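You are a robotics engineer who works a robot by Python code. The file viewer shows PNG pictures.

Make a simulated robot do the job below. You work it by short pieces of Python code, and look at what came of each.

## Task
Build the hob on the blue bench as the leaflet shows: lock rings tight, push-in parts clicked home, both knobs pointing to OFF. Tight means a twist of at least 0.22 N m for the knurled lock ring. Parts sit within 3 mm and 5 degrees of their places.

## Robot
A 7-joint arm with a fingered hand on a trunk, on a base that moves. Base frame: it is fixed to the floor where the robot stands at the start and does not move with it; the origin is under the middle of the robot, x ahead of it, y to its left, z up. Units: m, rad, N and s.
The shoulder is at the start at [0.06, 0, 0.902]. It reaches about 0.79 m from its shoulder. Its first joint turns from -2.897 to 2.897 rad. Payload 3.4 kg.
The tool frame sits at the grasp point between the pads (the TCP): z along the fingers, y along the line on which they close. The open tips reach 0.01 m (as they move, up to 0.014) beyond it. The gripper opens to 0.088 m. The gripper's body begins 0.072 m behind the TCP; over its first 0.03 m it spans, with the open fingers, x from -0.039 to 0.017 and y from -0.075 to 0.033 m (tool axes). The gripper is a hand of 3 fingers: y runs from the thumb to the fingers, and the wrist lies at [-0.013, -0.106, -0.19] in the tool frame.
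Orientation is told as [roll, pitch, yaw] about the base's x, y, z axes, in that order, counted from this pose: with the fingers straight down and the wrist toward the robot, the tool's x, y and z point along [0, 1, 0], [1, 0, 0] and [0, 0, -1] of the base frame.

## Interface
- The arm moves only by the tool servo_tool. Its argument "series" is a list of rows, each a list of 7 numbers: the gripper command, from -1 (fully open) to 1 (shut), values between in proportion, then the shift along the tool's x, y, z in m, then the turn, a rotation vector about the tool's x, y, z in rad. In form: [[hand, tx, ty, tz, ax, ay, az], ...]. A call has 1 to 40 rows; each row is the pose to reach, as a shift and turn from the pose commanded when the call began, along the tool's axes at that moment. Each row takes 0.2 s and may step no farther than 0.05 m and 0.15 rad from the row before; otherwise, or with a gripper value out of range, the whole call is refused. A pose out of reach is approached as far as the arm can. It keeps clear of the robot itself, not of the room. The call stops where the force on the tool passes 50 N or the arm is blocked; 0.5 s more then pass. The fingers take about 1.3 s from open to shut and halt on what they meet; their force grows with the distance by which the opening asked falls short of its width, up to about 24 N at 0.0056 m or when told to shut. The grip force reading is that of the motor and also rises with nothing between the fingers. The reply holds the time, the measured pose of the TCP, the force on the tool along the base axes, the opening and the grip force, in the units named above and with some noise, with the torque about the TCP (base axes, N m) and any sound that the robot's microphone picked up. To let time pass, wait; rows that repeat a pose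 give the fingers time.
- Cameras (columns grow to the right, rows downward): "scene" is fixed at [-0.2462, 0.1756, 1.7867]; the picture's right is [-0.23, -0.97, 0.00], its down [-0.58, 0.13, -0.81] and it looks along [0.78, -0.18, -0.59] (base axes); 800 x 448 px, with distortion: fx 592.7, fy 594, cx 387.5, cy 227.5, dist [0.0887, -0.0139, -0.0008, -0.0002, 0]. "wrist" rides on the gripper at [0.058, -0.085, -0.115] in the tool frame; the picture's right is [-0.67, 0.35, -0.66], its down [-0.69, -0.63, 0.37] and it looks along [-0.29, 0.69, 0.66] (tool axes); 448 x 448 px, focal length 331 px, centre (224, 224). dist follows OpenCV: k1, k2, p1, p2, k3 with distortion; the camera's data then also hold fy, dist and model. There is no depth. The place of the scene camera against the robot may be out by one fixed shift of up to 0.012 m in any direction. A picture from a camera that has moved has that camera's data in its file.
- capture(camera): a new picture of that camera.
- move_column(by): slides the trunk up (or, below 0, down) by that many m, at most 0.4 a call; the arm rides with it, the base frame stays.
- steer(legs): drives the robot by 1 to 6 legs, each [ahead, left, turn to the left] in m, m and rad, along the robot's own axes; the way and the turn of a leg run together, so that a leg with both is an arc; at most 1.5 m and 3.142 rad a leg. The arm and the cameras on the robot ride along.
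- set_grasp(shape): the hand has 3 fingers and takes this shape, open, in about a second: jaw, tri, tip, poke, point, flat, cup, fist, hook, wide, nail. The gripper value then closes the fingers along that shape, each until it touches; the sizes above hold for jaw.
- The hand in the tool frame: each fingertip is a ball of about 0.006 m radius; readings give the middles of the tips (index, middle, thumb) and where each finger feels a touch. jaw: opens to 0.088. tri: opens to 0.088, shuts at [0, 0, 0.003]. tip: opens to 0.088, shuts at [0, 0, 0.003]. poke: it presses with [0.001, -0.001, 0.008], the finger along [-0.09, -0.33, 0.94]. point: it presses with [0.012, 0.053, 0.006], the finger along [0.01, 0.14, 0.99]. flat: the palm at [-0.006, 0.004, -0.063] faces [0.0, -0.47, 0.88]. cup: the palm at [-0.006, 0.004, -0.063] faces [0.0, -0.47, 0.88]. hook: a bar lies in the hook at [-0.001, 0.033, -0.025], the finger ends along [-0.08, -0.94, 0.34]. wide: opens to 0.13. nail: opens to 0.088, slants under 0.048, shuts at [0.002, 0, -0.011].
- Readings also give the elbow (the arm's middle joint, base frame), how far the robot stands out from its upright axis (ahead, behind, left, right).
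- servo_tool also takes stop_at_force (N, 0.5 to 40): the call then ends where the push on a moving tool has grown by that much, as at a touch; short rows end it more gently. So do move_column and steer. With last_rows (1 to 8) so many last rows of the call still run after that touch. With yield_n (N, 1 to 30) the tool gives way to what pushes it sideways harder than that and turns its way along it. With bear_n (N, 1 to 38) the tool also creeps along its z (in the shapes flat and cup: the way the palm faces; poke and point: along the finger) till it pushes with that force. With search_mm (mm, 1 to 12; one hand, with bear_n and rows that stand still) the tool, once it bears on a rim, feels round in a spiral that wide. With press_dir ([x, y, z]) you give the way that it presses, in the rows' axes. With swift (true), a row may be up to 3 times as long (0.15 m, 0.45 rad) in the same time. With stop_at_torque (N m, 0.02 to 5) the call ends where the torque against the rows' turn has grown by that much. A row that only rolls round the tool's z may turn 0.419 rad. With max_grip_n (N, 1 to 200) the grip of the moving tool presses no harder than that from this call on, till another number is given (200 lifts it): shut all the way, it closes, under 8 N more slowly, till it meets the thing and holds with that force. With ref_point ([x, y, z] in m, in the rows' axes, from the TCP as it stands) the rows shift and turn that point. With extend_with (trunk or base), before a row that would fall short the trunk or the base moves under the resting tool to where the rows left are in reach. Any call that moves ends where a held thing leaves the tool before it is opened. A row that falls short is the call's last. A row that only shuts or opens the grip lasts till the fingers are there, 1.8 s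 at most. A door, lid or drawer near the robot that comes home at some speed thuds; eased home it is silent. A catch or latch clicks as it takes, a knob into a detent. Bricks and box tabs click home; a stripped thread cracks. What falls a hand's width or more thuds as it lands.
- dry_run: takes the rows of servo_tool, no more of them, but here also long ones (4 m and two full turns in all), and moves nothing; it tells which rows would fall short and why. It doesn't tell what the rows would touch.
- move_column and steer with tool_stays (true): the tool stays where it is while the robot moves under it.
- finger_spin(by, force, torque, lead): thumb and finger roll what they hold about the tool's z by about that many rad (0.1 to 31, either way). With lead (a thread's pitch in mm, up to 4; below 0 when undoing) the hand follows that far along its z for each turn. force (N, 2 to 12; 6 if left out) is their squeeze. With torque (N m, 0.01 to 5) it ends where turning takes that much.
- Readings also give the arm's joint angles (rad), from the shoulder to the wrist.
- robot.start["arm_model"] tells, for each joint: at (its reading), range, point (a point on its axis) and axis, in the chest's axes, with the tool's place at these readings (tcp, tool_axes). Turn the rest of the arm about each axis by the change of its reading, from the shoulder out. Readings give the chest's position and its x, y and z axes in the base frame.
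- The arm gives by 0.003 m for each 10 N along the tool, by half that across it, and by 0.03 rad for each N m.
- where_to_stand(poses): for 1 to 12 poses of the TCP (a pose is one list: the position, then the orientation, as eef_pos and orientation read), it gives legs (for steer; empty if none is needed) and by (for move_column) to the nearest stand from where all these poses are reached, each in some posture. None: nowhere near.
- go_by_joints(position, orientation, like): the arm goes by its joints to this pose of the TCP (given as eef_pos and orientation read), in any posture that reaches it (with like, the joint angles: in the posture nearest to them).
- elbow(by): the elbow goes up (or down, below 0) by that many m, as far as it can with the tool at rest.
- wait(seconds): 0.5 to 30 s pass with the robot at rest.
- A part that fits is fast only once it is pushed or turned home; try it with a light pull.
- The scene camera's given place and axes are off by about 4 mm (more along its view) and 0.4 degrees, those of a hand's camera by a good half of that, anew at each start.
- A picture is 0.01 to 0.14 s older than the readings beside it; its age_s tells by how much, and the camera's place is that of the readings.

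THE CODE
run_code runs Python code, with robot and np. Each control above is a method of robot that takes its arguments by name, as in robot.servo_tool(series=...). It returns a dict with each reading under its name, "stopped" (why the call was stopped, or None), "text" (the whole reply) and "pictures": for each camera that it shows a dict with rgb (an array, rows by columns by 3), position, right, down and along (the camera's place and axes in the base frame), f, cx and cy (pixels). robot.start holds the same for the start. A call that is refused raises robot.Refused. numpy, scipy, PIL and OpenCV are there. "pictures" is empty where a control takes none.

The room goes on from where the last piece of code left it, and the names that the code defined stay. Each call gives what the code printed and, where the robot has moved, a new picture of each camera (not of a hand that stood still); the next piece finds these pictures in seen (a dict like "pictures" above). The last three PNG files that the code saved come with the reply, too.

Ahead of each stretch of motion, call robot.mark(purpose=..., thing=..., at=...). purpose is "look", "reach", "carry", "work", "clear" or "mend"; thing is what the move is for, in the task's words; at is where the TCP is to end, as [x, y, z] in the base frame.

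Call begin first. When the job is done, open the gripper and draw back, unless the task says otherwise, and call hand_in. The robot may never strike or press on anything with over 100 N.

Request:
begin()

```text
The code runs in /workdir/runs/start0.
clock: 0.0
eef_pos: [0.4419, 0.0167, 1.0429]
orientation: [-0.001, -0.001, 0.0]
force: [-0.4, 0.5, 0.3]
wrist_torque: [0.0, 0.02, 0.03]
opening: 0.0875
finger_force: 0.1
shape: jaw
fingertips: [[0.0051, 0.0487, 0.0017], [-0.0086, 0.05, 0.0031], [0.0004, -0.0501, 0.0014]]
joint angles: [-0.009, -0.237, 0.005, 1.691, -0.009, 1.042, 0.016]
elbow: [0.0315, -0.0003, 1.1635]
trunk travel left (down, up): [-0.375, 0.215]
robot x, y, heading: [0.0028, -0.0014, 0.003]
stands out: [0.506, 0.245, 0.246, 0.236]
chest position: [-0.0007, 0.0003, 0.9016]
chest axes: [[1.0, 0.0, 0.0006], [0.0, 1.0, -0.0006], [-0.0006, 0.0006, 1.0]]
at 0 s; pictures: scene, wrist
```

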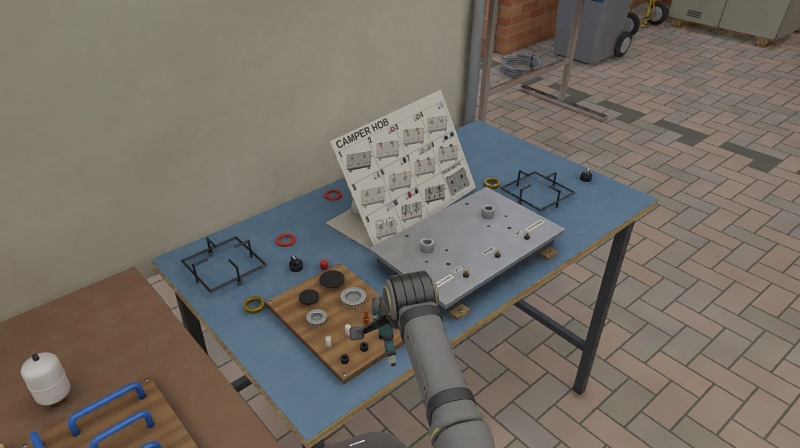

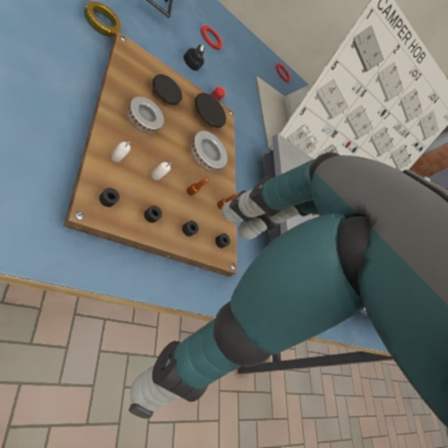

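```python
import cv2, numpy as np
from PIL import Image
print(robot.start.keys())
print(robot.start['arm_model'])
for k,p in robot.start['pictures'].items():
    print(k,{a:b for a,b in p.items() if a!='rgb'})
def crop(p,x0,y0,x1,y1,s,name):
    im=p['rgb'] if isinstance(p,dict) else p
    c=cv2.resize(im[y0:y1,x0:x1],None,fx=s,fy=s,interpolation=cv2.INTER_CUBIC)
    Image.fromarray(c).save(name)
S0=robot.start['pictures']['scene']; W0=robot.start['pictures']['wrist']
crop(S0,320,80,490,250,6,'a.png')
crop(S0,170,170,420,400,4,'b.png')
crop(S0,360,150,620,330,4,'c.png')
```

```text
dict_keys(['stopped', 'text', 'clock', 'eef_pos', 'orientation', 'force', 'wrist_torque', 'opening', 'finger_force', 'shape', 'fingertips', 'joint angles', 'elbow', 'trunk travel left (down, up)', 'robot x, y, heading', 'stands out', 'chest position', 'chest axes', 'pictures', 'arm_model'])
{'at': [-0.00803, -0.23702, 0.00524, 1.69175, -0.00803, 1.04109, 0.01518], 'range': [[-2.86234, 2.86234], [-1.46608, 2.05949], [-2.56563, 2.56563], [0.03491, 2.56563], [-2.86234, 2.86234], [-2.00713, 2.00713], [-3.00197, 3.00197]], 'point': [[0.0604, -0.0004, -0.1532], [0.0605, -0.0005, 0.0003], [0.0422, -0.0007, 0.0763], [0.0328, -0.0007, 0.2615], [0.1276, 0.0006, 0.307], [0.3374, 0.0033, 0.3313], [0.3795, 0.0034, 0.2754]], 'axis': [[-0.0006, 0.0006, -1.0], [-0.0081, 1.0, 0.0006], [-0.2342, -0.0024, 0.9722], [-0.0131, 0.9999, -0.0007], [0.9933, 0.0131, 0.1152], [-0.0122, 0.9999, -0.0086], [0.6014, 0.0005, -0.799]], 'slides': [False, False, False, False, False, False, False], 'tcp': [0.4432, 0.0161, 0.1414], 'tool_axes': [[0.0, 1.0, 0.0005], [1.0, 0.0, -0.0006], [-0.0006, 0.0005, -1.0]]}
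scene {'position': array([-0.2462,  0.1756,  1.7867]), 'right': array([-0.2277, -0.9737,  0.    ]), 'down': array([-0.5766,  0.1348, -0.8059]), 'along': array([ 0.7847, -0.1835, -0.5921]), 'f': 592.7, 'cx': 387.5, 'cy': 227.5, 'fy': 594.0, 'dist': array([ 0.0887, -0.0139, -0.0008, -0.0002,  0.    ]), 'model': 'radial', 'age_s': 0.029}
wrist {'position': array([0.3569, 0.0757, 1.1592]), 'right': array([ 0.3472, -0.6694,  0.6568]), 'down': array([-0.6285, -0.686 , -0.3668]), 'along': array([ 0.6959, -0.2854, -0.6589]), 'f': 331.4, 'cx': 224.0, 'cy': 224.0, 'age_s': 0.033}
at 0 s; pictures: a.png, b.png, c.png
```

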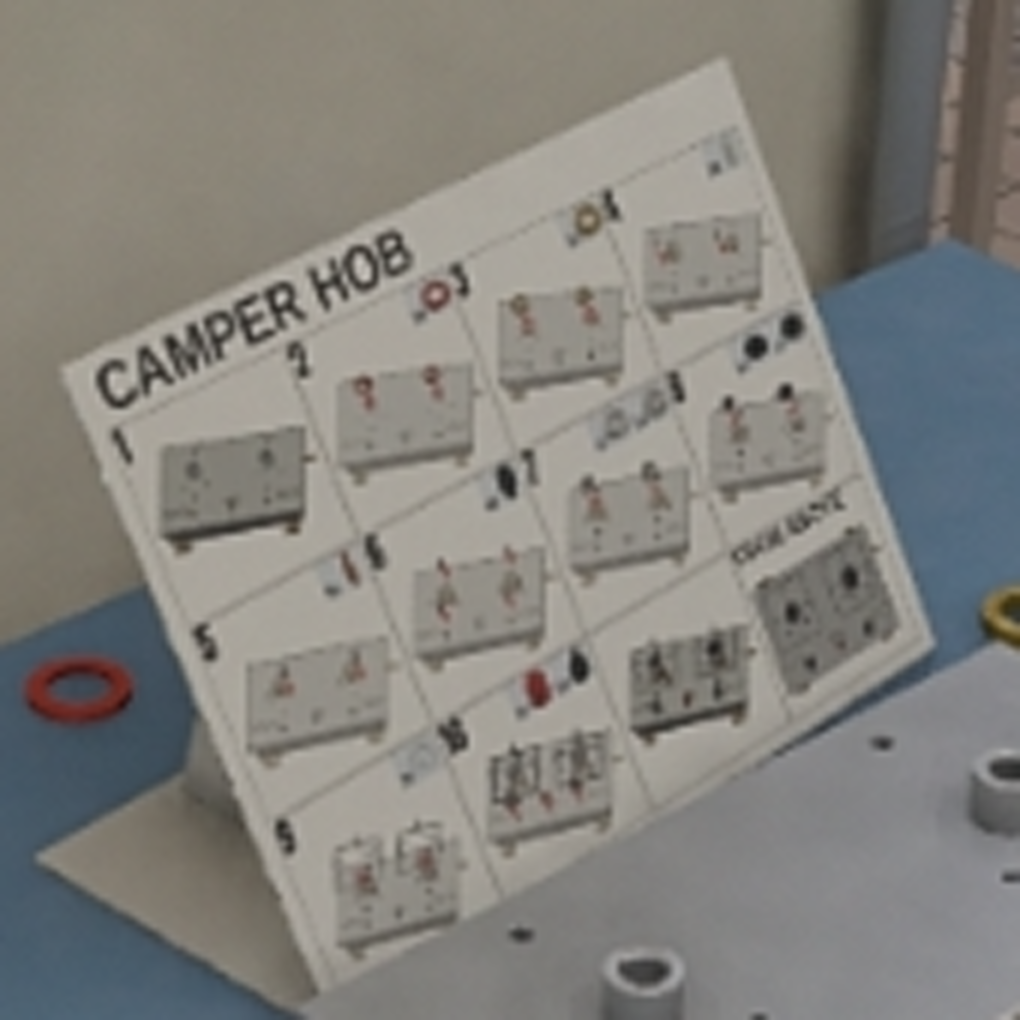

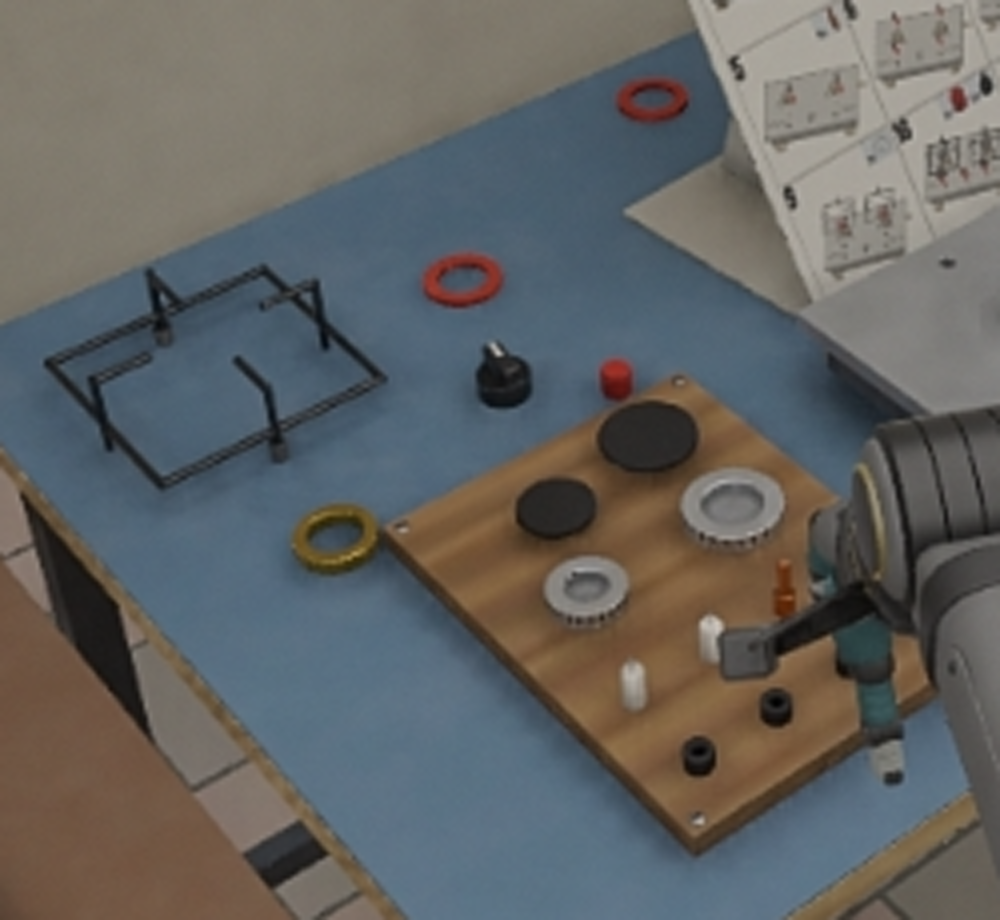

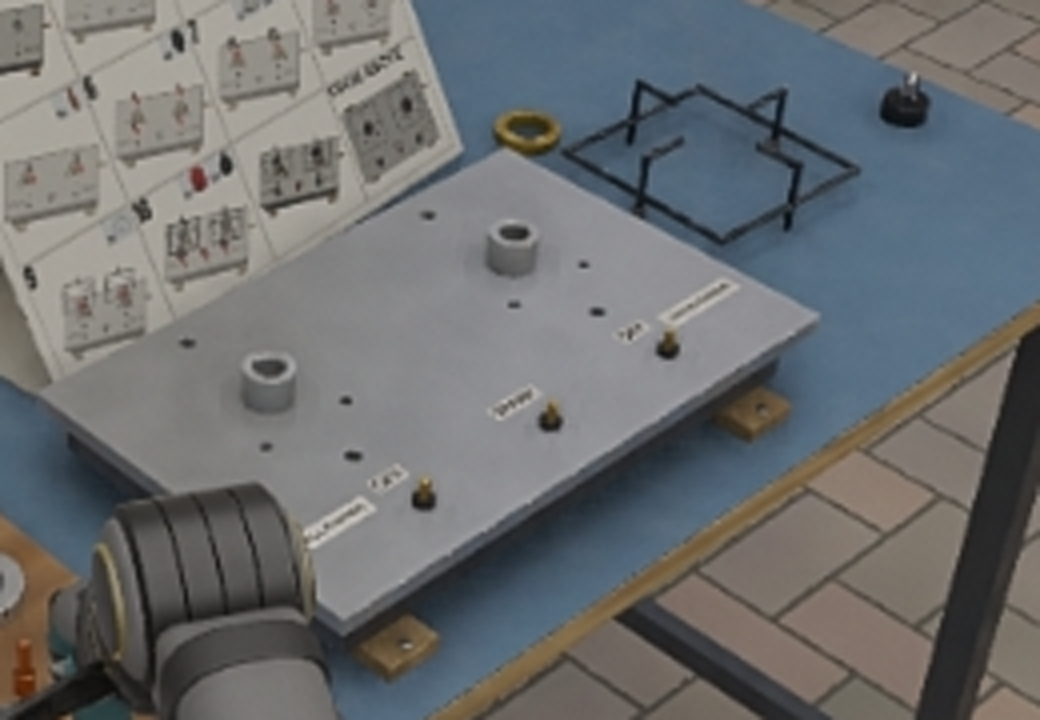

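```python
from scipy.spatial.transform import Rotation as Rot
np.set_printoptions(precision=4,suppress=True,linewidth=150)
def camR(p): return np.array([p['right'],p['down'],p['along']],float)
def ray(p,u,v):
    fx=p['f']; fy=p.get('fy',fx)
    K=np.array([[fx,0,p['cx']],[0,fy,p['cy']],[0,0,1.]])
    d=np.array(p.get('dist',np.zeros(5)),float)
    x=cv2.undistortPoints(np.array([[[u,v]]],float),K,d)[0,0]
    r=camR(p).T@np.array([x[0],x[1],1.]); return r/np.linalg.norm(r)
def proj(p,X):
    X=np.atleast_2d(np.array(X,float))
    fx=p['f']; fy=p.get('fy',fx)
    K=np.array([[fx,0,p['cx']],[0,fy,p['cy']],[0,0,1.]])
    d=np.array(p.get('dist',np.zeros(5)),float)
    Xc=(camR(p)@(X-np.array(p['position'])).T).T
    return cv2.projectPoints(Xc,np.zeros(3),np.zeros(3),K,d)[0][:,0]
def onz(p,u,v,z):
    r=ray(p,u,v); o=np.array(p['position']); return o+r*(z-o[2])/r[2]
def tri(obs):
    A=np.zeros((3,3));b=np.zeros(3)
    for p,u,v in obs:
        r=ray(p,u,v);M=np.eye(3)-np.outer(r,r);A+=M;b+=M@np.array(p['position'])
    X=np.linalg.solve(A,b)
    return X,[np.round(proj(p,X)[0]-[u,v],1) for p,u,v in obs]
def avgcap(cam,n=6):
    ps=[robot.capture(camera=cam)['pictures'][cam] for i in range(n)]
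    p=dict(ps[-1]); p['rgb']=np.clip(np.mean([q['rgb'].astype(float) for q in ps],0)+.5,0,255).astype(np.uint8)
    return p
SA=avgcap('scene',10); WA=avgcap('wrist',6)
crop(WA,0,0,448,448,2.5,'a.png')
crop(WA,270,0,448,200,5,'b.png')
crop(SA,320,80,490,250,6,'c.png')
print(WA['position'],W0['position'])
```

```text
[0.3569 0.0757 1.1592] [0.3569 0.0757 1.1592]
at 0 s; pictures: a.png, b.png, c.png
```

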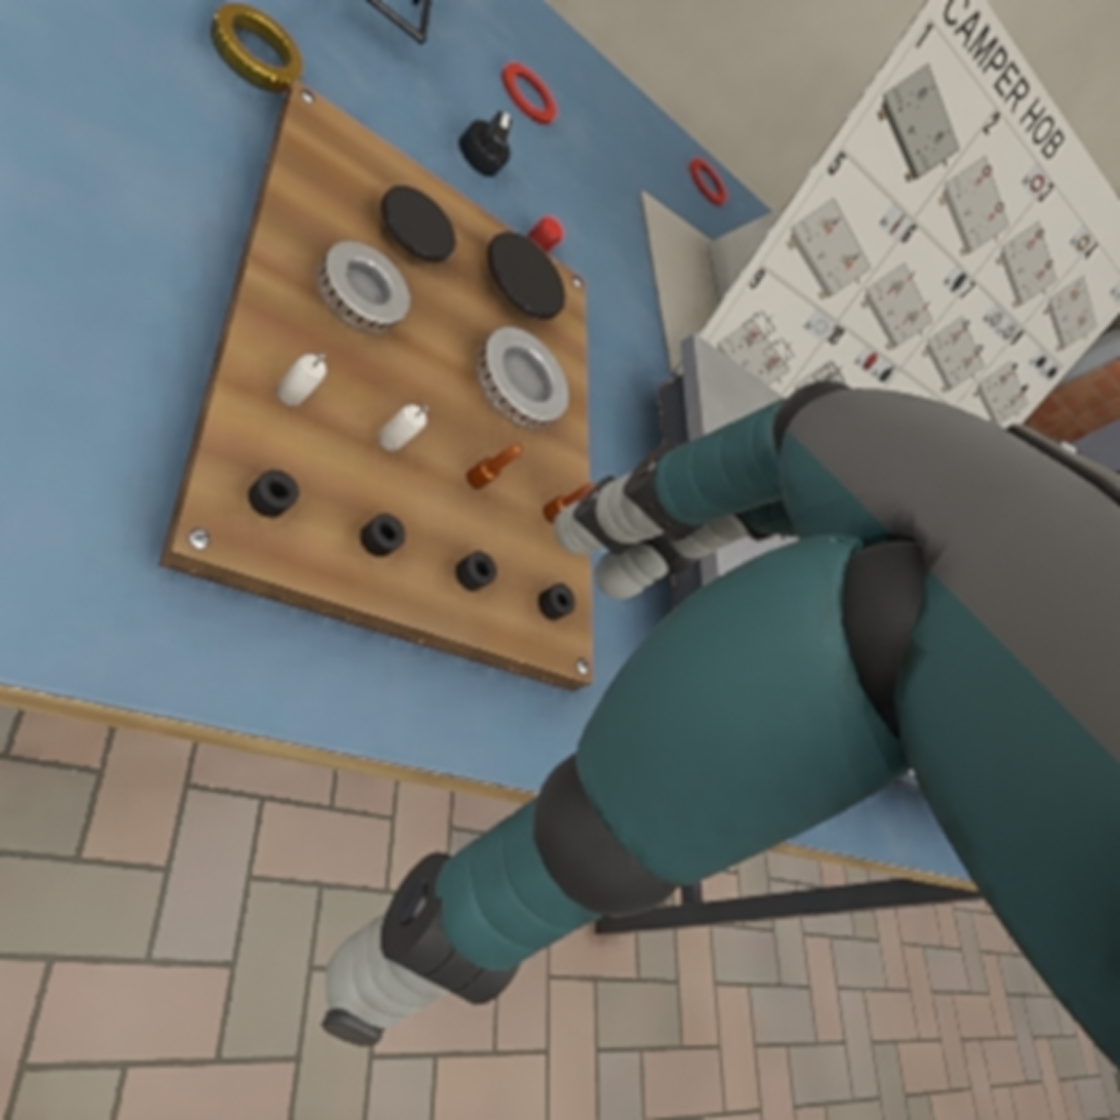

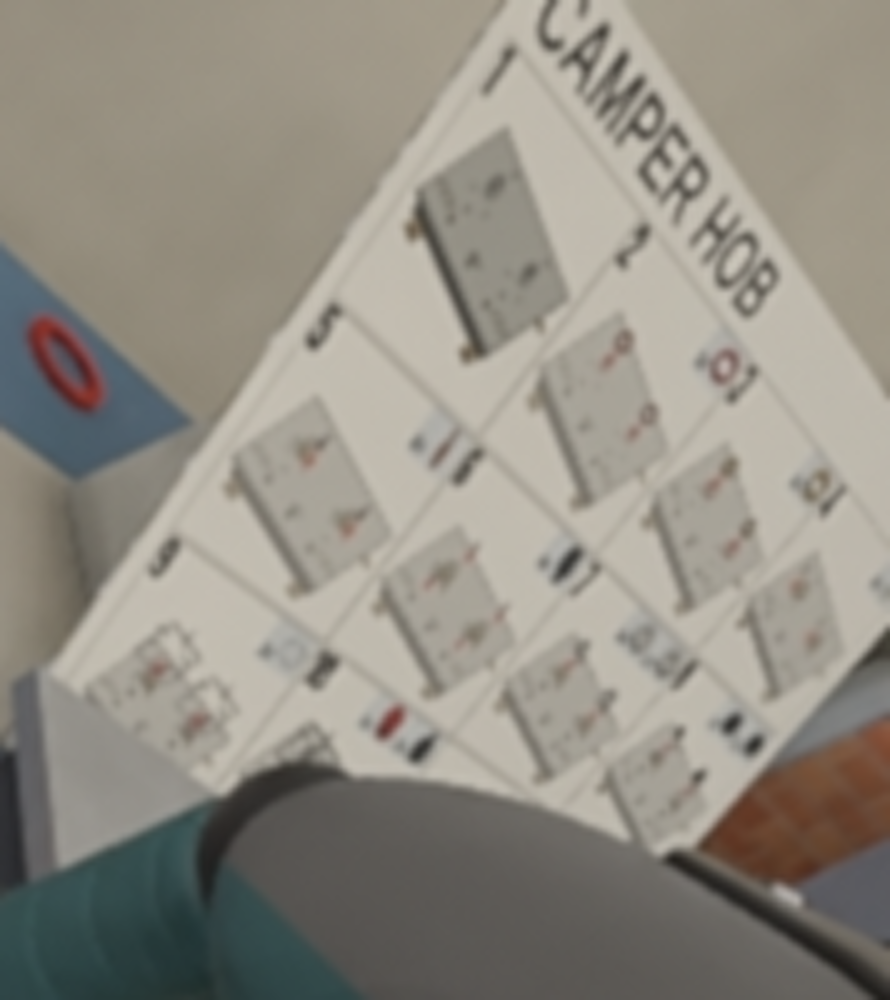

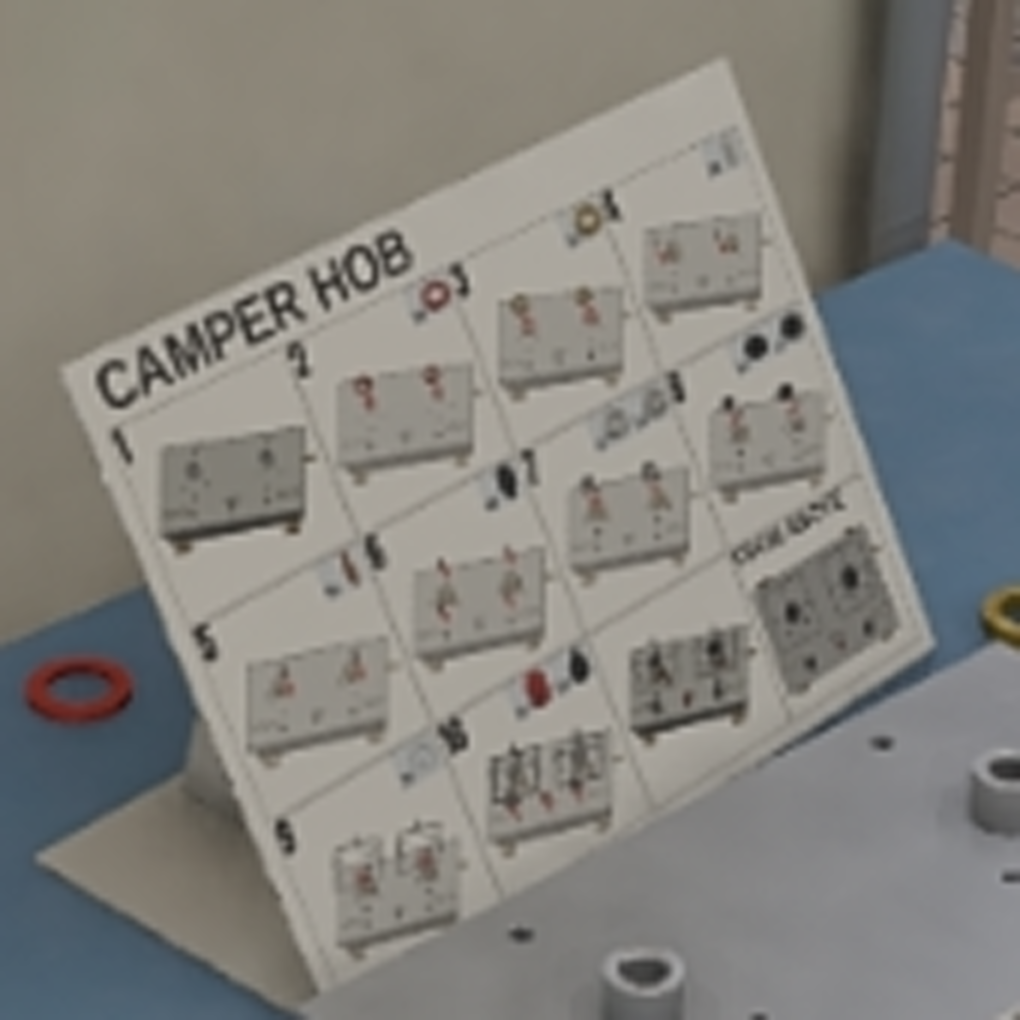

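```python
def uv(X,Y,x0,y0,s): return (x0+(X+.5)/s-.5, y0+(Y+.5)/s-.5)
sb=lambda X,Y:(SA,)+uv(X,Y,170,170,4)
sa=lambda X,Y:(SA,)+uv(X,Y,320,80,6)
sc=lambda X,Y:(SA,)+uv(X,Y,360,150,4)
wa=lambda X,Y:(WA,)+uv(X,Y,0,0,2.5)
wb=lambda X,Y:(WA,)+uv(X,Y,270,0,5)
for n,o in dict(scrFL=[sb(402,526),wa(307,96)],scrNL=[sb(698,819),wa(198,539)],scrFR=[sb(679,381),wa(577,282)],
  red1=[sb(462,278),wa(529,92)],red2=[sb(653,98),wa(707,181)],gold1=[sb(336,537),wa(256,46)],
  capS=[sb(556,505),wa(418,221)],capL=[sb(648,435),wa(527,273)],crS=[sb(586,583),wa(367,279)],crL=[sb(732,502),wa(525,372)],
  g1=[sb(699,748),wa(279,490)],g2=[sb(776,700),wa(387,531)],el1=[sb(631,662),wa(322,356)],th1=[sb(784,562),wa(519,449)],
  knob1=[sb(492,347),wa(503,117)],btn=[sb(616,368),wa(551,228)],leafbase=[sb(625,211),wa(641,192)],hobcorner=[sb(797,316),wa(695,337)],
  n1=[sa(122,445),wb(497,70)],n2=[sa(299,360),wb(633,246)],n5=[sa(205,641),wb(323,326)],n9=[sa(285,835),wb(166,557)],ic2=[sa(435,294),wb(724,367)],ic3=[sa(587,219),wb(817,486)],ic10=[sa(537,688),wb(390,721)],
  pancorner=[sb(384,378),wa(424,41)]).items():
    print(n,*tri(o))
```

```text
scrFL [0.7542 0.2067 0.8792] [array([ 0.7, -1.7]), array([-3.1,  0.6])]
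scrNL [0.5477 0.0823 0.8374] [array([-1.2, -0.5]), array([0.6, 2.5])]
scrFR [0.8156 0.0422 0.8969] [array([ 0.2, -0.1]), array([-0.3, -0.2])]
red1 [0.9758 0.1541 0.874 ] [array([ 0.7, -0.5]), array([-1.1, -0.4])]
red2 [1.1521 0.0071 0.8741] [array([-0.3,  0. ]), array([0.2, 0.2])]
gold1 [0.7662 0.2435 0.8679] [array([ 0.5, -1.7]), array([-2.9,  0.8])]
capS [0.7259 0.1235 0.9003] [array([ 0.7, -1. ]), array([-2.1, -0.1])]
capL [0.7587 0.0679 0.9095] [array([ 0.5, -0.3]), array([-0.8, -0.4])]
crS [0.6613 0.1159 0.903 ] [array([ 0.6, -1.4]), array([-2.8,  0.6])]
crL [0.6775 0.0362 0.9244] [array([-0.2,  0.1]), array([0.3, 0.3])]
g1 [0.5905 0.0741 0.8412] [array([-1.1, -0.8]), array([0. , 2.4])]
g2 [0.6976 0.0121 0.7458] [array([-0.,  0.]), array([-0.,  0.])]
el1 [0.6019 0.102  0.9049] [array([ 0. , -2.6]), array([-4.3,  3. ])]
th1 [0.5861 0.0265 0.9656] [array([-0.7, -0.2]), array([0.6, 1.5])]
knob1 [0.8724 0.1435 0.898 ] [array([ 0.7, -0.6]), array([-1.5, -0.5])]
btn [0.8417 0.0754 0.8923] [array([ 0.3, -0.2]), array([-0.5, -0.3])]
leafbase [1.0207 0.0458 0.8751] [array([-0.1,  0. ]), array([0.1, 0.1])]
hobcorner [ 0.8114 -0.0273  0.9356] [array([-0.1, -0. ]), array([0. , 0.1])]
n1 [0.9942 0.0025 1.0883] [array([-0.1, -0. ]), array([0.1, 0.1])]
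n2 [ 1.0483 -0.08    1.0884] [array([-0.4, -0. ]), array([0.2, 0.5])]
n5 [ 0.9555 -0.0209  1.0171] [array([-0.3, -0. ]), array([0.2, 0.3])]
n9 [ 0.9123 -0.0432  0.9478] [array([-0.4, -0. ]), array([0.3, 0.5])]
ic2 [ 1.0951 -0.1489  1.0875] [array([-0.5, -0.1]), array([0.2, 0.6])]
ic3 [ 1.1504 -0.2311  1.0875] [array([-0.6, -0.2]), array([0.2, 0.8])]
ic10 [ 1.0034 -0.1714  0.943 ] [array([-1.1, -0.4]), array([0.3, 1.5])]
pancorner [0.874  0.2068 0.8872] [array([ 1.1, -1.4]), array([-2.7, -0.3])]
at 0 s; pictures: none, as the robot has not moved
```

```python
ZT=0.87
for n,(u,v) in dict(cNL=(308,442),cFL=(152,259),cFR=(480,121),cNR=(657,201)).items(): print(n,onz(SA,u,v,ZT))
for n,o in dict(h1=sc(342,623),h2=sc(820,316),h3=sc(505,148),h4=sb(797,316)).items(): print(n,onz(*o,0.935))
def topview(p,z,c,ang,w,h,res,name=None,grid=None):
    # picture up = direction ang, right = ang-90deg
    f=np.array([np.cos(ang),np.sin(ang)]); r=np.array([np.sin(ang),-np.cos(ang)])
    W=int(w/res);H=int(h/res)
    a,b=np.meshgrid((np.arange(W)-W/2)*res,(H/2-np.arange(H))*res)
    P=np.stack([c[0]+a*r[0]+b*f[0],c[1]+a*r[1]+b*f[1],np.full_like(a,z)],-1).reshape(-1,3)
    Xc=(P-np.array(p['position']))@camR(p).T
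    x=Xc[:,0]/Xc[:,2];y=Xc[:,1]/Xc[:,2];r2=x*x+y*y
    d=p.get('dist',np.zeros(5));k=1+d[0]*r2+d[1]*r2**2+d[4]*r2**3
    xd=x*k+2*d[2]*x*y+d[3]*(r2+2*x*x);yd=y*k+d[2]*(r2+2*y*y)+2*d[3]*x*y
    U=(p['f']*xd+p['cx']);V=(p.get('fy',p['f'])*yd+p['cy'])
    U[Xc[:,2]<=0]=-100
    im=cv2.remap(p['rgb'],U.reshape(H,W).astype(np.float32),V.reshape(H,W).astype(np.float32),cv2.INTER_CUBIC)
    if name: Image.fromarray(im).save(name)
    return im
topview(SA,ZT,(0.95,-0.15),np.radians(33),1.5,0.9,0.001,'a.png');
```

```text
cNL [0.3885 0.169  0.87  ]
cFL [0.973  0.4722 0.87  ]
cFR [ 1.496  -0.5578  0.87  ]
cNR [ 0.9194 -0.8527  0.87  ]
h1 [ 0.5928 -0.1423  0.935 ]
h2 [ 0.781  -0.5016  0.935 ]
h3 [ 1.0017 -0.3859  0.935 ]
h4 [ 0.8121 -0.0276  0.935 ]
at 0 s; pictures: a.png
```

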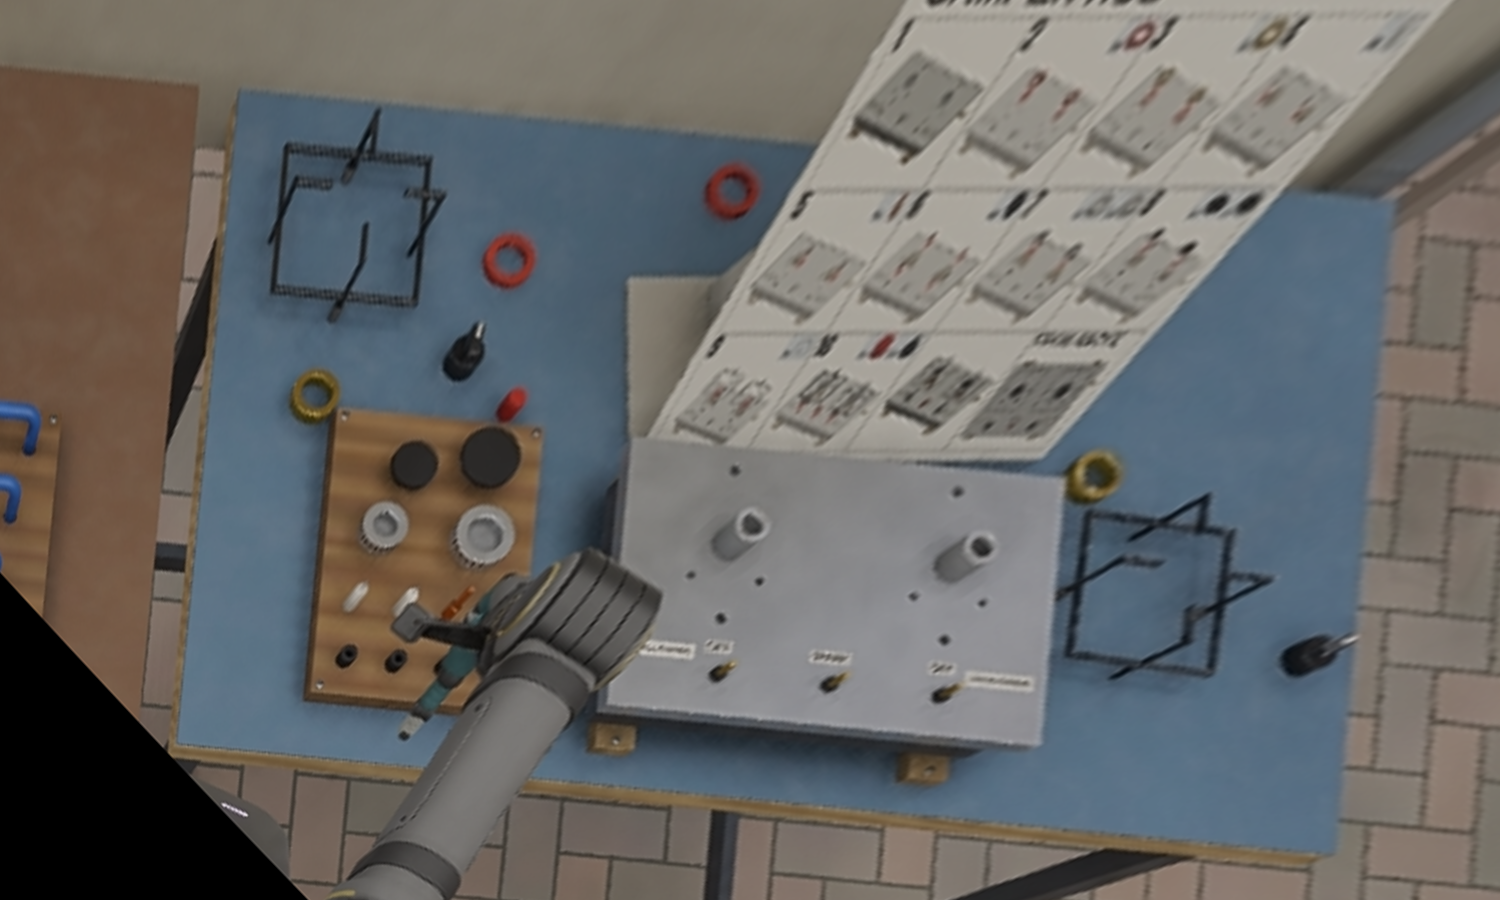

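```python
crop(SA,280,330,520,448,5,'a.png')
crop(SA,470,200,680,420,4,'b.png')
TH=np.radians(27.55)
eF=np.array([np.cos(TH),np.sin(TH),0]); eL=np.array([-np.sin(TH),np.cos(TH),0]); eZ=np.array([0,0,1.])
def B(F,L,z): return F*eF+L*eL+z*eZ
def toB(X): X=np.asarray(X,float); return np.array([X@eF,X@eL,X[2]])
items=dict(red1=(sb(462,278),.874),red2=(sb(653,98),.874),gold1=(sb(336,537),.877),gold2=(sc(528,129),.877),knob1=(sb(503,388),.88),knob2=(sc(904,110),.88),btn=(sb(616,368),.888),
 pan1a=(sb(48,362),.885),pan1b=(sb(264,268),.885),pan1c=(sb(384,378),.885),pan1d=(sb(163,485),.885),
 pan2a=(sc(564,153),.885),pan2b=(sc(698,88),.885),pan2c=(sc(858,171),.885),pan2d=(sc(722,241),.885),
 bossL=(sc(268,367),.958),bossR=(sc(513,233),.958),h1=(sc(342,623),.935),h2=(sc(820,316),.935),h3=(sc(505,148),.935),h4=(sb(797,316),.935),
 tNL=((SA,308,442),.87),tNR=((SA,657,201),.87),tFL=((SA,152,259),.87),tFR=((SA,480,121),.87),leafbase=(sb(625,211),.873))
for n,(o,z) in items.items(): print(n,toB(onz(*o,z)))
for n,X in dict(n1=[0.9942,0.0025,1.0883],n9=[0.9123,-0.0432,0.9478],ic3=[1.1504,-0.2311,1.0875]).items(): print(n,toB(X))
r2=onz(*sb(653,98),.874)
for pitch in (0,-0.3,-0.6):
    print(pitch,robot.where_to_stand(poses=[list(r2)+[0,pitch,TH]])['text'])
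```

```text
red1 [ 0.9357 -0.3123  0.874 ]
red2 [ 1.0246 -0.5274  0.874 ]
gold1 [ 0.7788 -0.1309  0.877 ]
gold2 [ 0.7736 -0.9103  0.877 ]
knob1 [ 0.8222 -0.2684  0.88  ]
knob2 [ 0.6108 -1.1287  0.88  ]
btn [ 0.7855 -0.3244  0.888 ]
pan1a [ 1.0122 -0.0765  0.885 ]
pan1b [ 1.0118 -0.2177  0.885 ]
pan1c [ 0.8703 -0.2176  0.885 ]
pan1d [ 0.87   -0.0768  0.885 ]
pan2a [ 0.7279 -0.8948  0.885 ]
pan2b [ 0.7221 -1.0357  0.885 ]
pan2c [ 0.5803 -1.0291  0.885 ]
pan2d [ 0.5881 -0.8903  0.885 ]
bossL [ 0.6189 -0.4991  0.958 ]
bossR [ 0.6182 -0.7069  0.958 ]
h1 [ 0.4598 -0.4003  0.935 ]
h2 [ 0.4605 -0.806   0.935 ]
h3 [ 0.7097 -0.8054  0.935 ]
h4 [ 0.7073 -0.4001  0.935 ]
tNL [ 0.4226 -0.0299  0.87  ]
tNR [ 0.4208 -1.1813  0.87  ]
tFL [ 1.0811 -0.0314  0.87  ]
tFR [ 1.0684 -1.1865  0.87  ]
leafbase [ 0.9286 -0.4335  0.873 ]
n1 [ 0.8826 -0.4576  1.0883]
n9 [ 0.7889 -0.4603  0.9478]
ic3 [ 0.9131 -0.737   1.0875]
0 legs: [[0.6, -0.15, 0.0], [0.0, 0.0, 0.524]]
by: 0.0
-0.3 legs: [[0.525, -0.15, 0.0], [0.0, 0.0, 0.262]]
by: 0.0
-0.6 legs: [[0.525, -0.225, 0.0]]
by: 0.0
at 0 s; pictures: scene, wrist, a.png, b.png
```

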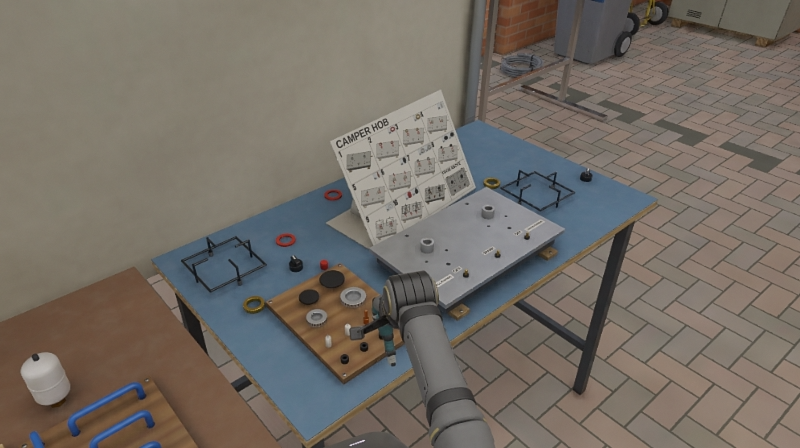

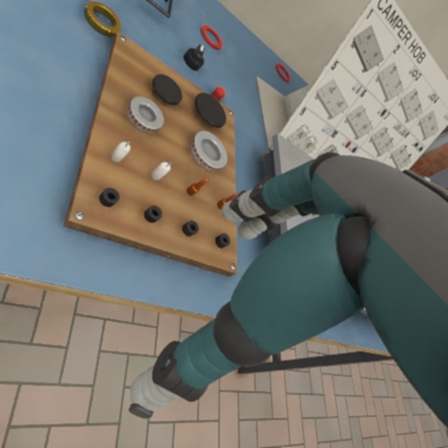

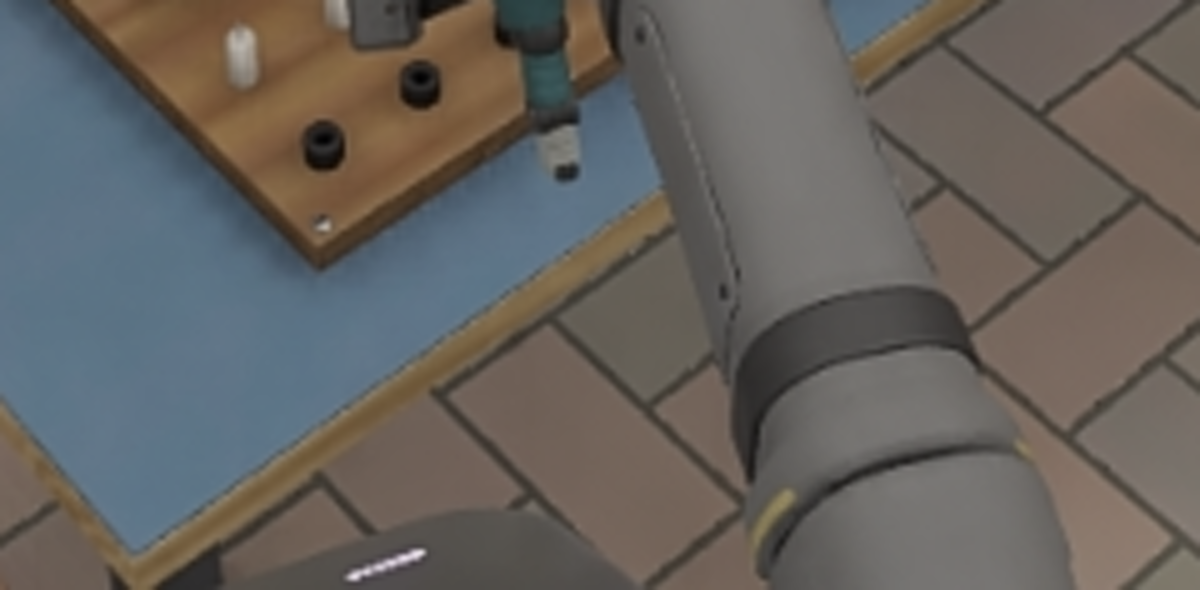

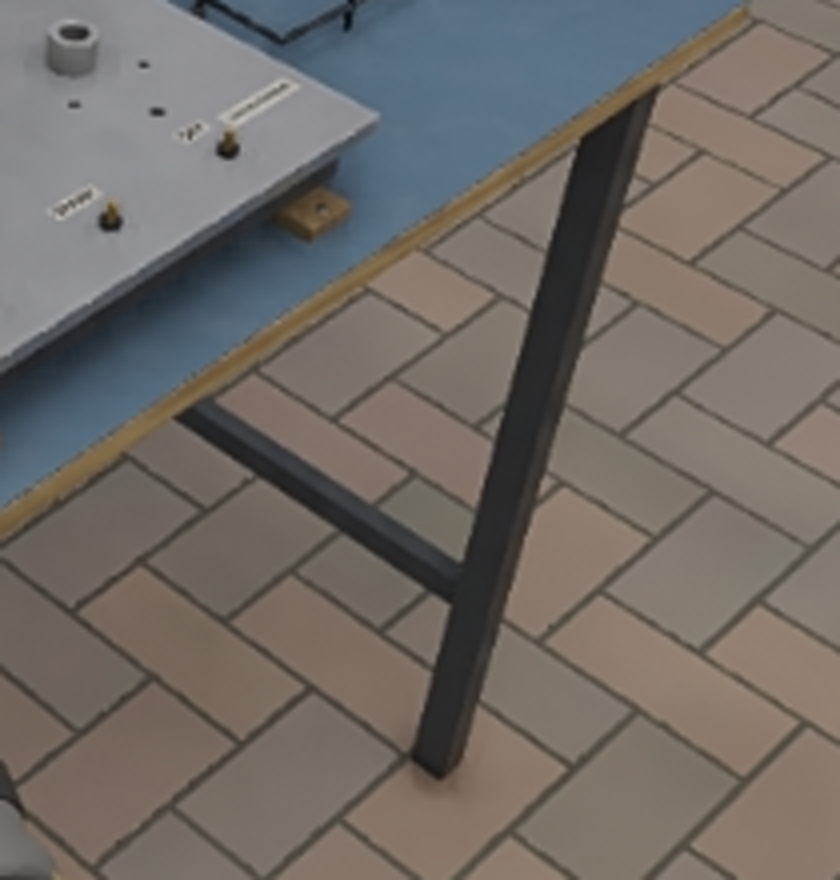

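```python
from scipy.optimize import least_squares
AM=robot.start['arm_model']
q0=np.array(AM['at']);AP=np.array(AM['point']);AA=np.array(AM['axis']);AA/=np.linalg.norm(AA,axis=1)[:,None]
QR=np.array(AM['range'])
R0=np.array([[0,1,0],[1,0,0],[0,0,-1.]]).T   # columns = tool axes
def fk(q,pts=False):
    R=np.eye(3);t=np.zeros(3);P=[]
    for i in range(7):
        P.append(R@AP[i]+t)
        Ri=Rot.from_rotvec(AA[i]*(q[i]-q0[i])).as_matrix()
        t=R@(AP[i]-Ri@AP[i])+t;R=R@Ri
    p=R@np.array(AM['tcp'])+t;Rt=R@np.array(AM['tool_axes']).T
    return (p,Rt,np.array(P)) if pts else (p,Rt)
def ori2R(o): return Rot.from_euler('xyz',o).as_matrix()@R0
def R2ori(R): return Rot.from_matrix(R@R0.T).as_euler('xyz')
def RB(yaw=0,pitch=0,roll=0):
    # orientation in bench frame, degrees; pitch<0 tips fingers forward
    return Rot.from_euler('z',TH+np.radians(yaw)).as_matrix()@Rot.from_euler('xyz',[np.radians(roll),np.radians(pitch),0]).as_matrix()@R0
def ik(p,R,stand,qi=None,w=0.01):
    F,L,hd,zc=stand
    Rc=Rot.from_euler('z',TH+np.radians(hd)).as_matrix();c=B(F,L,zc)
    pl=Rc.T@(p-c);Rl=Rc.T@R
    qi=q0 if qi is None else qi
    def f(q):
        a,b=fk(q);return np.r_[(a-pl)*10,Rot.from_matrix(b@Rl.T).as_rotvec(),w*(q-qi)*[1,1,3,1,1,1,1]]
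    s=least_squares(f,np.clip(qi,QR[:,0]+1e-3,QR[:,1]-1e-3),bounds=(QR[:,0],QR[:,1]))
    e=f(s.x);return s.x,np.linalg.norm(e[:3])/10,np.linalg.norm(e[3:6])
for zc in (0.9,1.0,1.1):
    print('zc',zc)
    for n,P in dict(bossL=(.619,-.5,.95),bossR=(.619,-.707,.95),knobL=(.49,-.5,.96),grom=(.52,-.19,.9),red1=(.936,-.312,.875),gold1=(.779,-.131,.877),gold2=(.774,-.91,.877),look=(.68,-.7,1.08)).items():
        q,e,er=ik(B(*P),RB(),(0.15,-0.5,0,zc));print(n,q.round(2),round(e,4),round(er,3))
```

```text
zc 0.9
bossL [ 0.04 -0.17 -0.    1.92  0.03  0.74 -0.06] 0.0 0.0
bossR [ 0.59  0.1  -0.04  1.63  0.47  0.92 -0.82] 0.0 0.0
knobL [ 0.04 -0.68 -0.02  2.28  0.03  0.9  -0.07] 0.0 0.0
grom [-0.89  0.08  0.08  1.81 -0.66  0.96  1.29] 0.0 0.0
red1 [-0.28  1.24 -0.03  0.24 -0.2   0.68  0.37] 0.0207 0.355
gold1 [-0.66  1.17 -0.04  0.24 -0.38  1.09  0.71] 0.006 0.124
gold2 [ 0.74  1.2   0.04  0.24  0.42  0.96 -0.8 ] 0.0131 0.266
look [ 0.53  0.47  0.01  0.7   0.31  1.4  -0.49] 0.0 0.001
zc 1.0
bossL [ 0.04 -0.07 -0.    2.16  0.06  0.41 -0.09] 0.0 0.0
bossR [ 0.61  0.18 -0.02  1.86  0.63  0.65 -1.05] 0.0 0.0
knobL [ 0.04 -0.63 -0.02  2.57  0.04  0.57 -0.09] 0.0006 0.013
grom [-0.93  0.22  0.05  1.99 -0.86  0.73  1.57] 0.0 0.001
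red1 [-0.28  1.4  -0.04  0.24 -0.22  0.59  0.41] 0.0186 0.295
gold1 [-0.66  1.33 -0.04  0.25 -0.4   1.02  0.77] 0.0025 0.051
gold2 [ 0.74  1.35  0.05  0.24  0.44  0.89 -0.88] 0.0101 0.199
look [ 0.52  0.3  -0.01  1.28  0.37  1.01 -0.64] 0.0 0.0
zc 1.1
bossL [ 0.11  0.15  0.08  2.27  0.18  0.07 -0.22] 0.0 0.001
bossR [ 0.67  0.37  0.05  1.97  0.95  0.43 -1.44] 0.0 0.001
knobL [ 0.07 -0.22 -0.01  2.57  0.13  0.35 -0.2 ] 0.0091 0.198
grom [-0.97  0.46  0.    2.03 -1.18  0.57  1.97] 0.0 0.001
red1 [-0.28  1.56 -0.05  0.24 -0.28  0.43  0.5 ] 0.0226 0.296
gold1 [-0.66  1.5  -0.05  0.25 -0.44  0.87  0.86] 0.0022 0.041
gold2 [ 0.74  1.52  0.06  0.24  0.49  0.74 -0.98] 0.0108 0.195
look [ 0.53  0.32  0.01  1.57  0.47  0.73 -0.8 ] 0.0 0.0
at 0 s; pictures: none, as the robot has not moved
```

```python
LOG=[]
def st(n=1):
    rs=[robot.capture(camera='wrist') for i in range(n)]
    p=np.mean([r['eef_pos'] for r in rs],0);R=Rot.from_matrix([ori2R(r['orientation']) for r in rs]).mean().as_matrix()
    return p,R,rs[-1]
def brief(r):
    p=toB(r['eef_pos']);R=ori2R(r['orientation'])
    e=np.degrees(Rot.from_matrix(Rot.from_euler('z',-TH).as_matrix()@R@R0.T).as_euler('xyz'))
    print('t',r['clock'],'stop',r['stopped'],'| FLz',p,'rpy',e.round(1),'| f',toB(r['force']).round(1),'tq',r['wrist_torque'],'| open',r['opening'],'gf',r['finger_force'],'| q',np.round(r['joint angles'],2))
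    known={'clock','eef_pos','orientation','force','wrist_torque','opening','finger_force','shape','joint angles','elbow','trunk travel left (down, up)','robot x, y, heading','stands out','chest position','chest axes','fingertips'}
    for l in r['text'].split('\n'):
        if l.split(':')[0] not in known and l.strip(): print('   >',l)
def base(r=None):
    r=r or robot.capture(camera='wrist')
    c=np.array(r['chest position']);ax=np.array(r['chest axes'][0]);return toB(c),np.arctan2(ax[1],ax[0])
def leg_to(F,L,hd=0):
    c,h=base();d=B(F,L,0)-B(c[0],c[1],0);dth=TH+np.radians(hd)-h
    a=-(h+dth/2);k=1 if abs(dth)<1e-4 else (dth/2)/np.sin(dth/2)
    return [k*(np.cos(a)*d[0]-np.sin(a)*d[1]),k*(np.sin(a)*d[0]+np.cos(a)*d[1]),dth]
rs=[robot.capture(camera='wrist') for i in range(8)]
print(np.std([r['eef_pos'] for r in rs],0),np.std([r['orientation'] for r in rs],0),np.std([r['force'] for r in rs],0),np.std([r['chest position'] for r in rs],0))
lg=leg_to(0.15,-0.45);print(lg)
robot.mark(purpose='look',thing='leaflet',at=list(B(0.592,-0.433,1.12)))
r=robot.steer(legs=[lg]);brief(r);print(base(r))
r=robot.move_column(by=0.08);brief(r);print(r['text'])
```

```text
Traceback (most recent call last):
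  File "code7", line 22, in <module>
    print(np.std([r['eef_pos'] for r in rs],0),np.std([r['orientation'] for r in rs],0),np.std([r['force'] for r in rs],0),np.std([r['chest position'] for r in rs],0))
                  ~^^^^^^^^^^^
KeyError: 'eef_pos'
at 0 s; pictures: none, as the robot has not moved
```

```python
print(rs[0].keys(), rs[0]['text'])
d=robot.dry_run(series=[[-1,0,0,0,0,0,0]]);print(d)
print([x for x in dir(robot) if not x.startswith('_')])
```

```text
dict_keys(['stopped', 'text', 'taken', 'pictures']) taken
{'stopped': None, 'text': 'every row is in reach\nfingertips at the last pose, as now bent (base frame): [[0.492, 0.022, 1.041], [0.493, 0.008, 1.04], [0.393, 0.017, 1.042]]', 'every row is in reach': '', 'fingertips at the last pose, as now bent (base frame)': [[0.492, 0.022, 1.041], [0.493, 0.008, 1.04], [0.393, 0.017, 1.042]], 'pictures': {}}
['Refused', 'start']
at 0 s; pictures: scene, wrist
```

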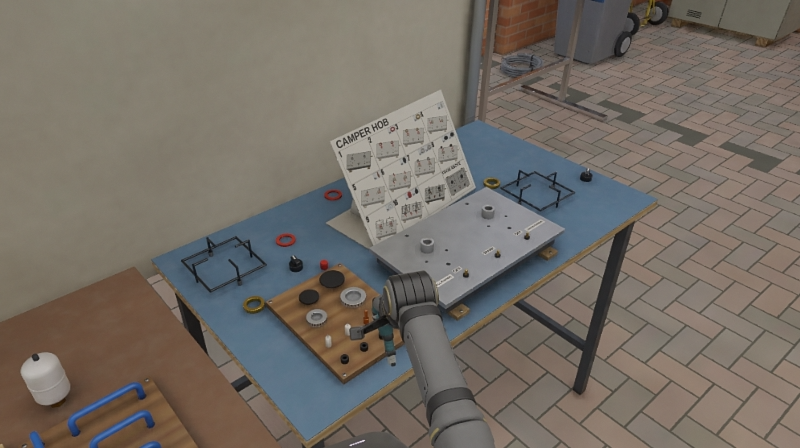

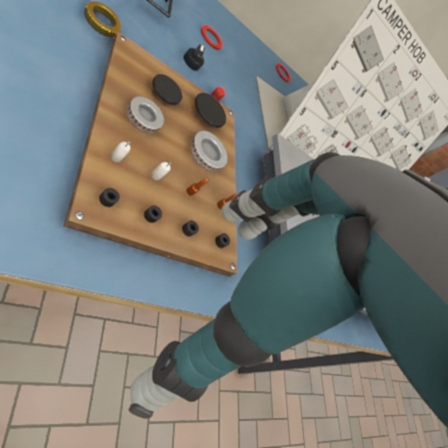

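```python
LAST=robot.start
PAIRS=[(np.array(LAST['eef_pos']),ori2R(LAST['orientation']),W0)]
def rec(r,quiet=False):
    global LAST
    LAST=r;LOG.append({k:v for k,v in r.items() if k!='pictures'})
    w=r['pictures'].get('wrist') if r.get('pictures') else None
    if w is None: w=robot.capture(camera='wrist')['pictures']['wrist']
    PAIRS.append((np.array(r['eef_pos']),ori2R(r['orientation']),{k:v for k,v in w.items() if k!='rgb'}))
    if not quiet: brief(r)
    return r
def base(r=None):
    r=r or LAST
    c=np.array(r['chest position']);ax=np.array(r['chest axes'][0]);return toB(c),np.arctan2(ax[1],ax[0])
lg=leg_to(0.15,-0.45);print(lg)
robot.mark(purpose='look',thing='leaflet',at=[float(x) for x in B(0.592,-0.433,1.12)])
r=rec(robot.steer(legs=[[float(x) for x in lg]]));print(base(r))
r=rec(robot.move_column(by=0.08));print(r['text'])
```

```text
[np.float64(0.25590166643325396), np.float64(-0.4056958283608201), np.float64(0.4808382089244378)]
t 2.9 stop None | FLz [ 0.5895 -0.4329  1.0434] rpy [-0.1 -0.1 -0.2] | f [-0.3 -0.6  0.3] tq [0.02, -0.01, 0.01] | open 0.0876 gf 0.1 | q [-0.01 -0.24  0.    1.69 -0.01  1.04  0.02]
(array([ 0.1479, -0.449 ,  0.902 ]), np.float64(0.47630402874486144))
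t 4.5 stop None | FLz [ 0.5903 -0.4305  1.1235] rpy [-0.1 -0.1 -0.2] | f [ 0.3  0.8 -0.5] tq [0.01, 0.0, 0.02] | open 0.0876 gf 0.0 | q [-0.01 -0.24  0.    1.69 -0.01  1.04  0.02]
clock: 4.5
eef_pos: [0.7225, -0.1087, 1.1235]
orientation: [-0.002, -0.002, 0.478]
force: [-0.1, 0.8, -0.5]
wrist_torque: [0.01, 0.0, 0.02]
opening: 0.0876
finger_force: 0.0
shape: jaw
fingertips: [[0.0051, 0.0487, 0.0017], [-0.0086, 0.05, 0.0031], [0.0004, -0.0501, 0.0014]]
joint angles: [-0.01, -0.237, 0.005, 1.693, -0.009, 1.04, 0.016]
elbow: [0.3628, -0.3146, 1.2442]
trunk travel left (down, up): [-0.455, 0.135]
robot x, y, heading: [0.3383, -0.3319, 0.478]
stands out: [0.506, 0.27, 0.275, 0.277]
chest position: [0.3377, -0.3281, 0.9826]
chest axes: [[0.8888, 0.4582, 0.0005], [-0.4582, 0.8888, -0.0006], [-0.0007, 0.0002, 1.0]]
at 4 s; pictures: scene, wrist
```

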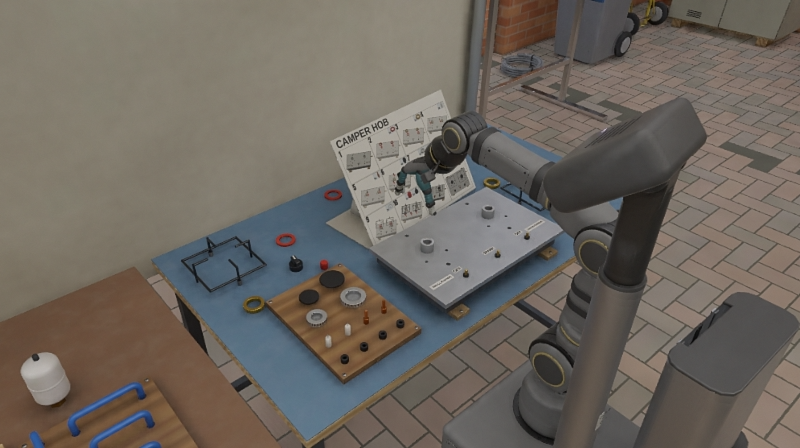

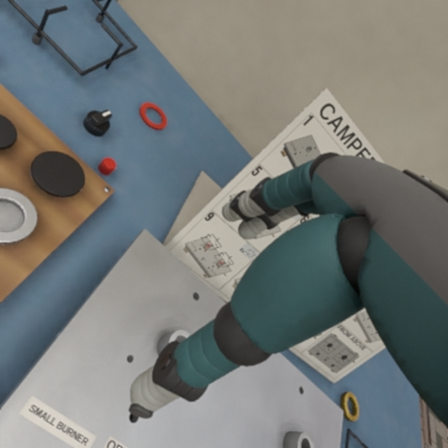

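```python
S1=avgcap('scene',8);W1=avgcap('wrist',5)
crop(S1,420,300,800,448,3,'a.png')
crop(W1,0,0,448,448,2.5,'b.png')
crop(S1,260,240,460,400,6,'c.png')
for z in (0.75,0.8,0.83):
    print(z,[toB(onz(S1,u,v,z)) for u,v in ((444,428),(530,362),(548,412))])
print(toB(W1['position']))
```

```text
0.75 [array([ 0.3433, -0.2937,  0.75  ]), array([ 0.3385, -0.5613,  0.75  ]), array([ 0.2323, -0.4837,  0.75  ])]
0.8 [array([ 0.3201, -0.2665,  0.8   ]), array([ 0.3156, -0.5212,  0.8   ]), array([ 0.2145, -0.4474,  0.8   ])]
0.83 [array([ 0.3062, -0.2502,  0.83  ]), array([ 0.3018, -0.4972,  0.83  ]), array([ 0.2038, -0.4256,  0.83  ])]
[ 0.5043 -0.3743  1.2385]
at 4 s; pictures: a.png, b.png, c.png
```

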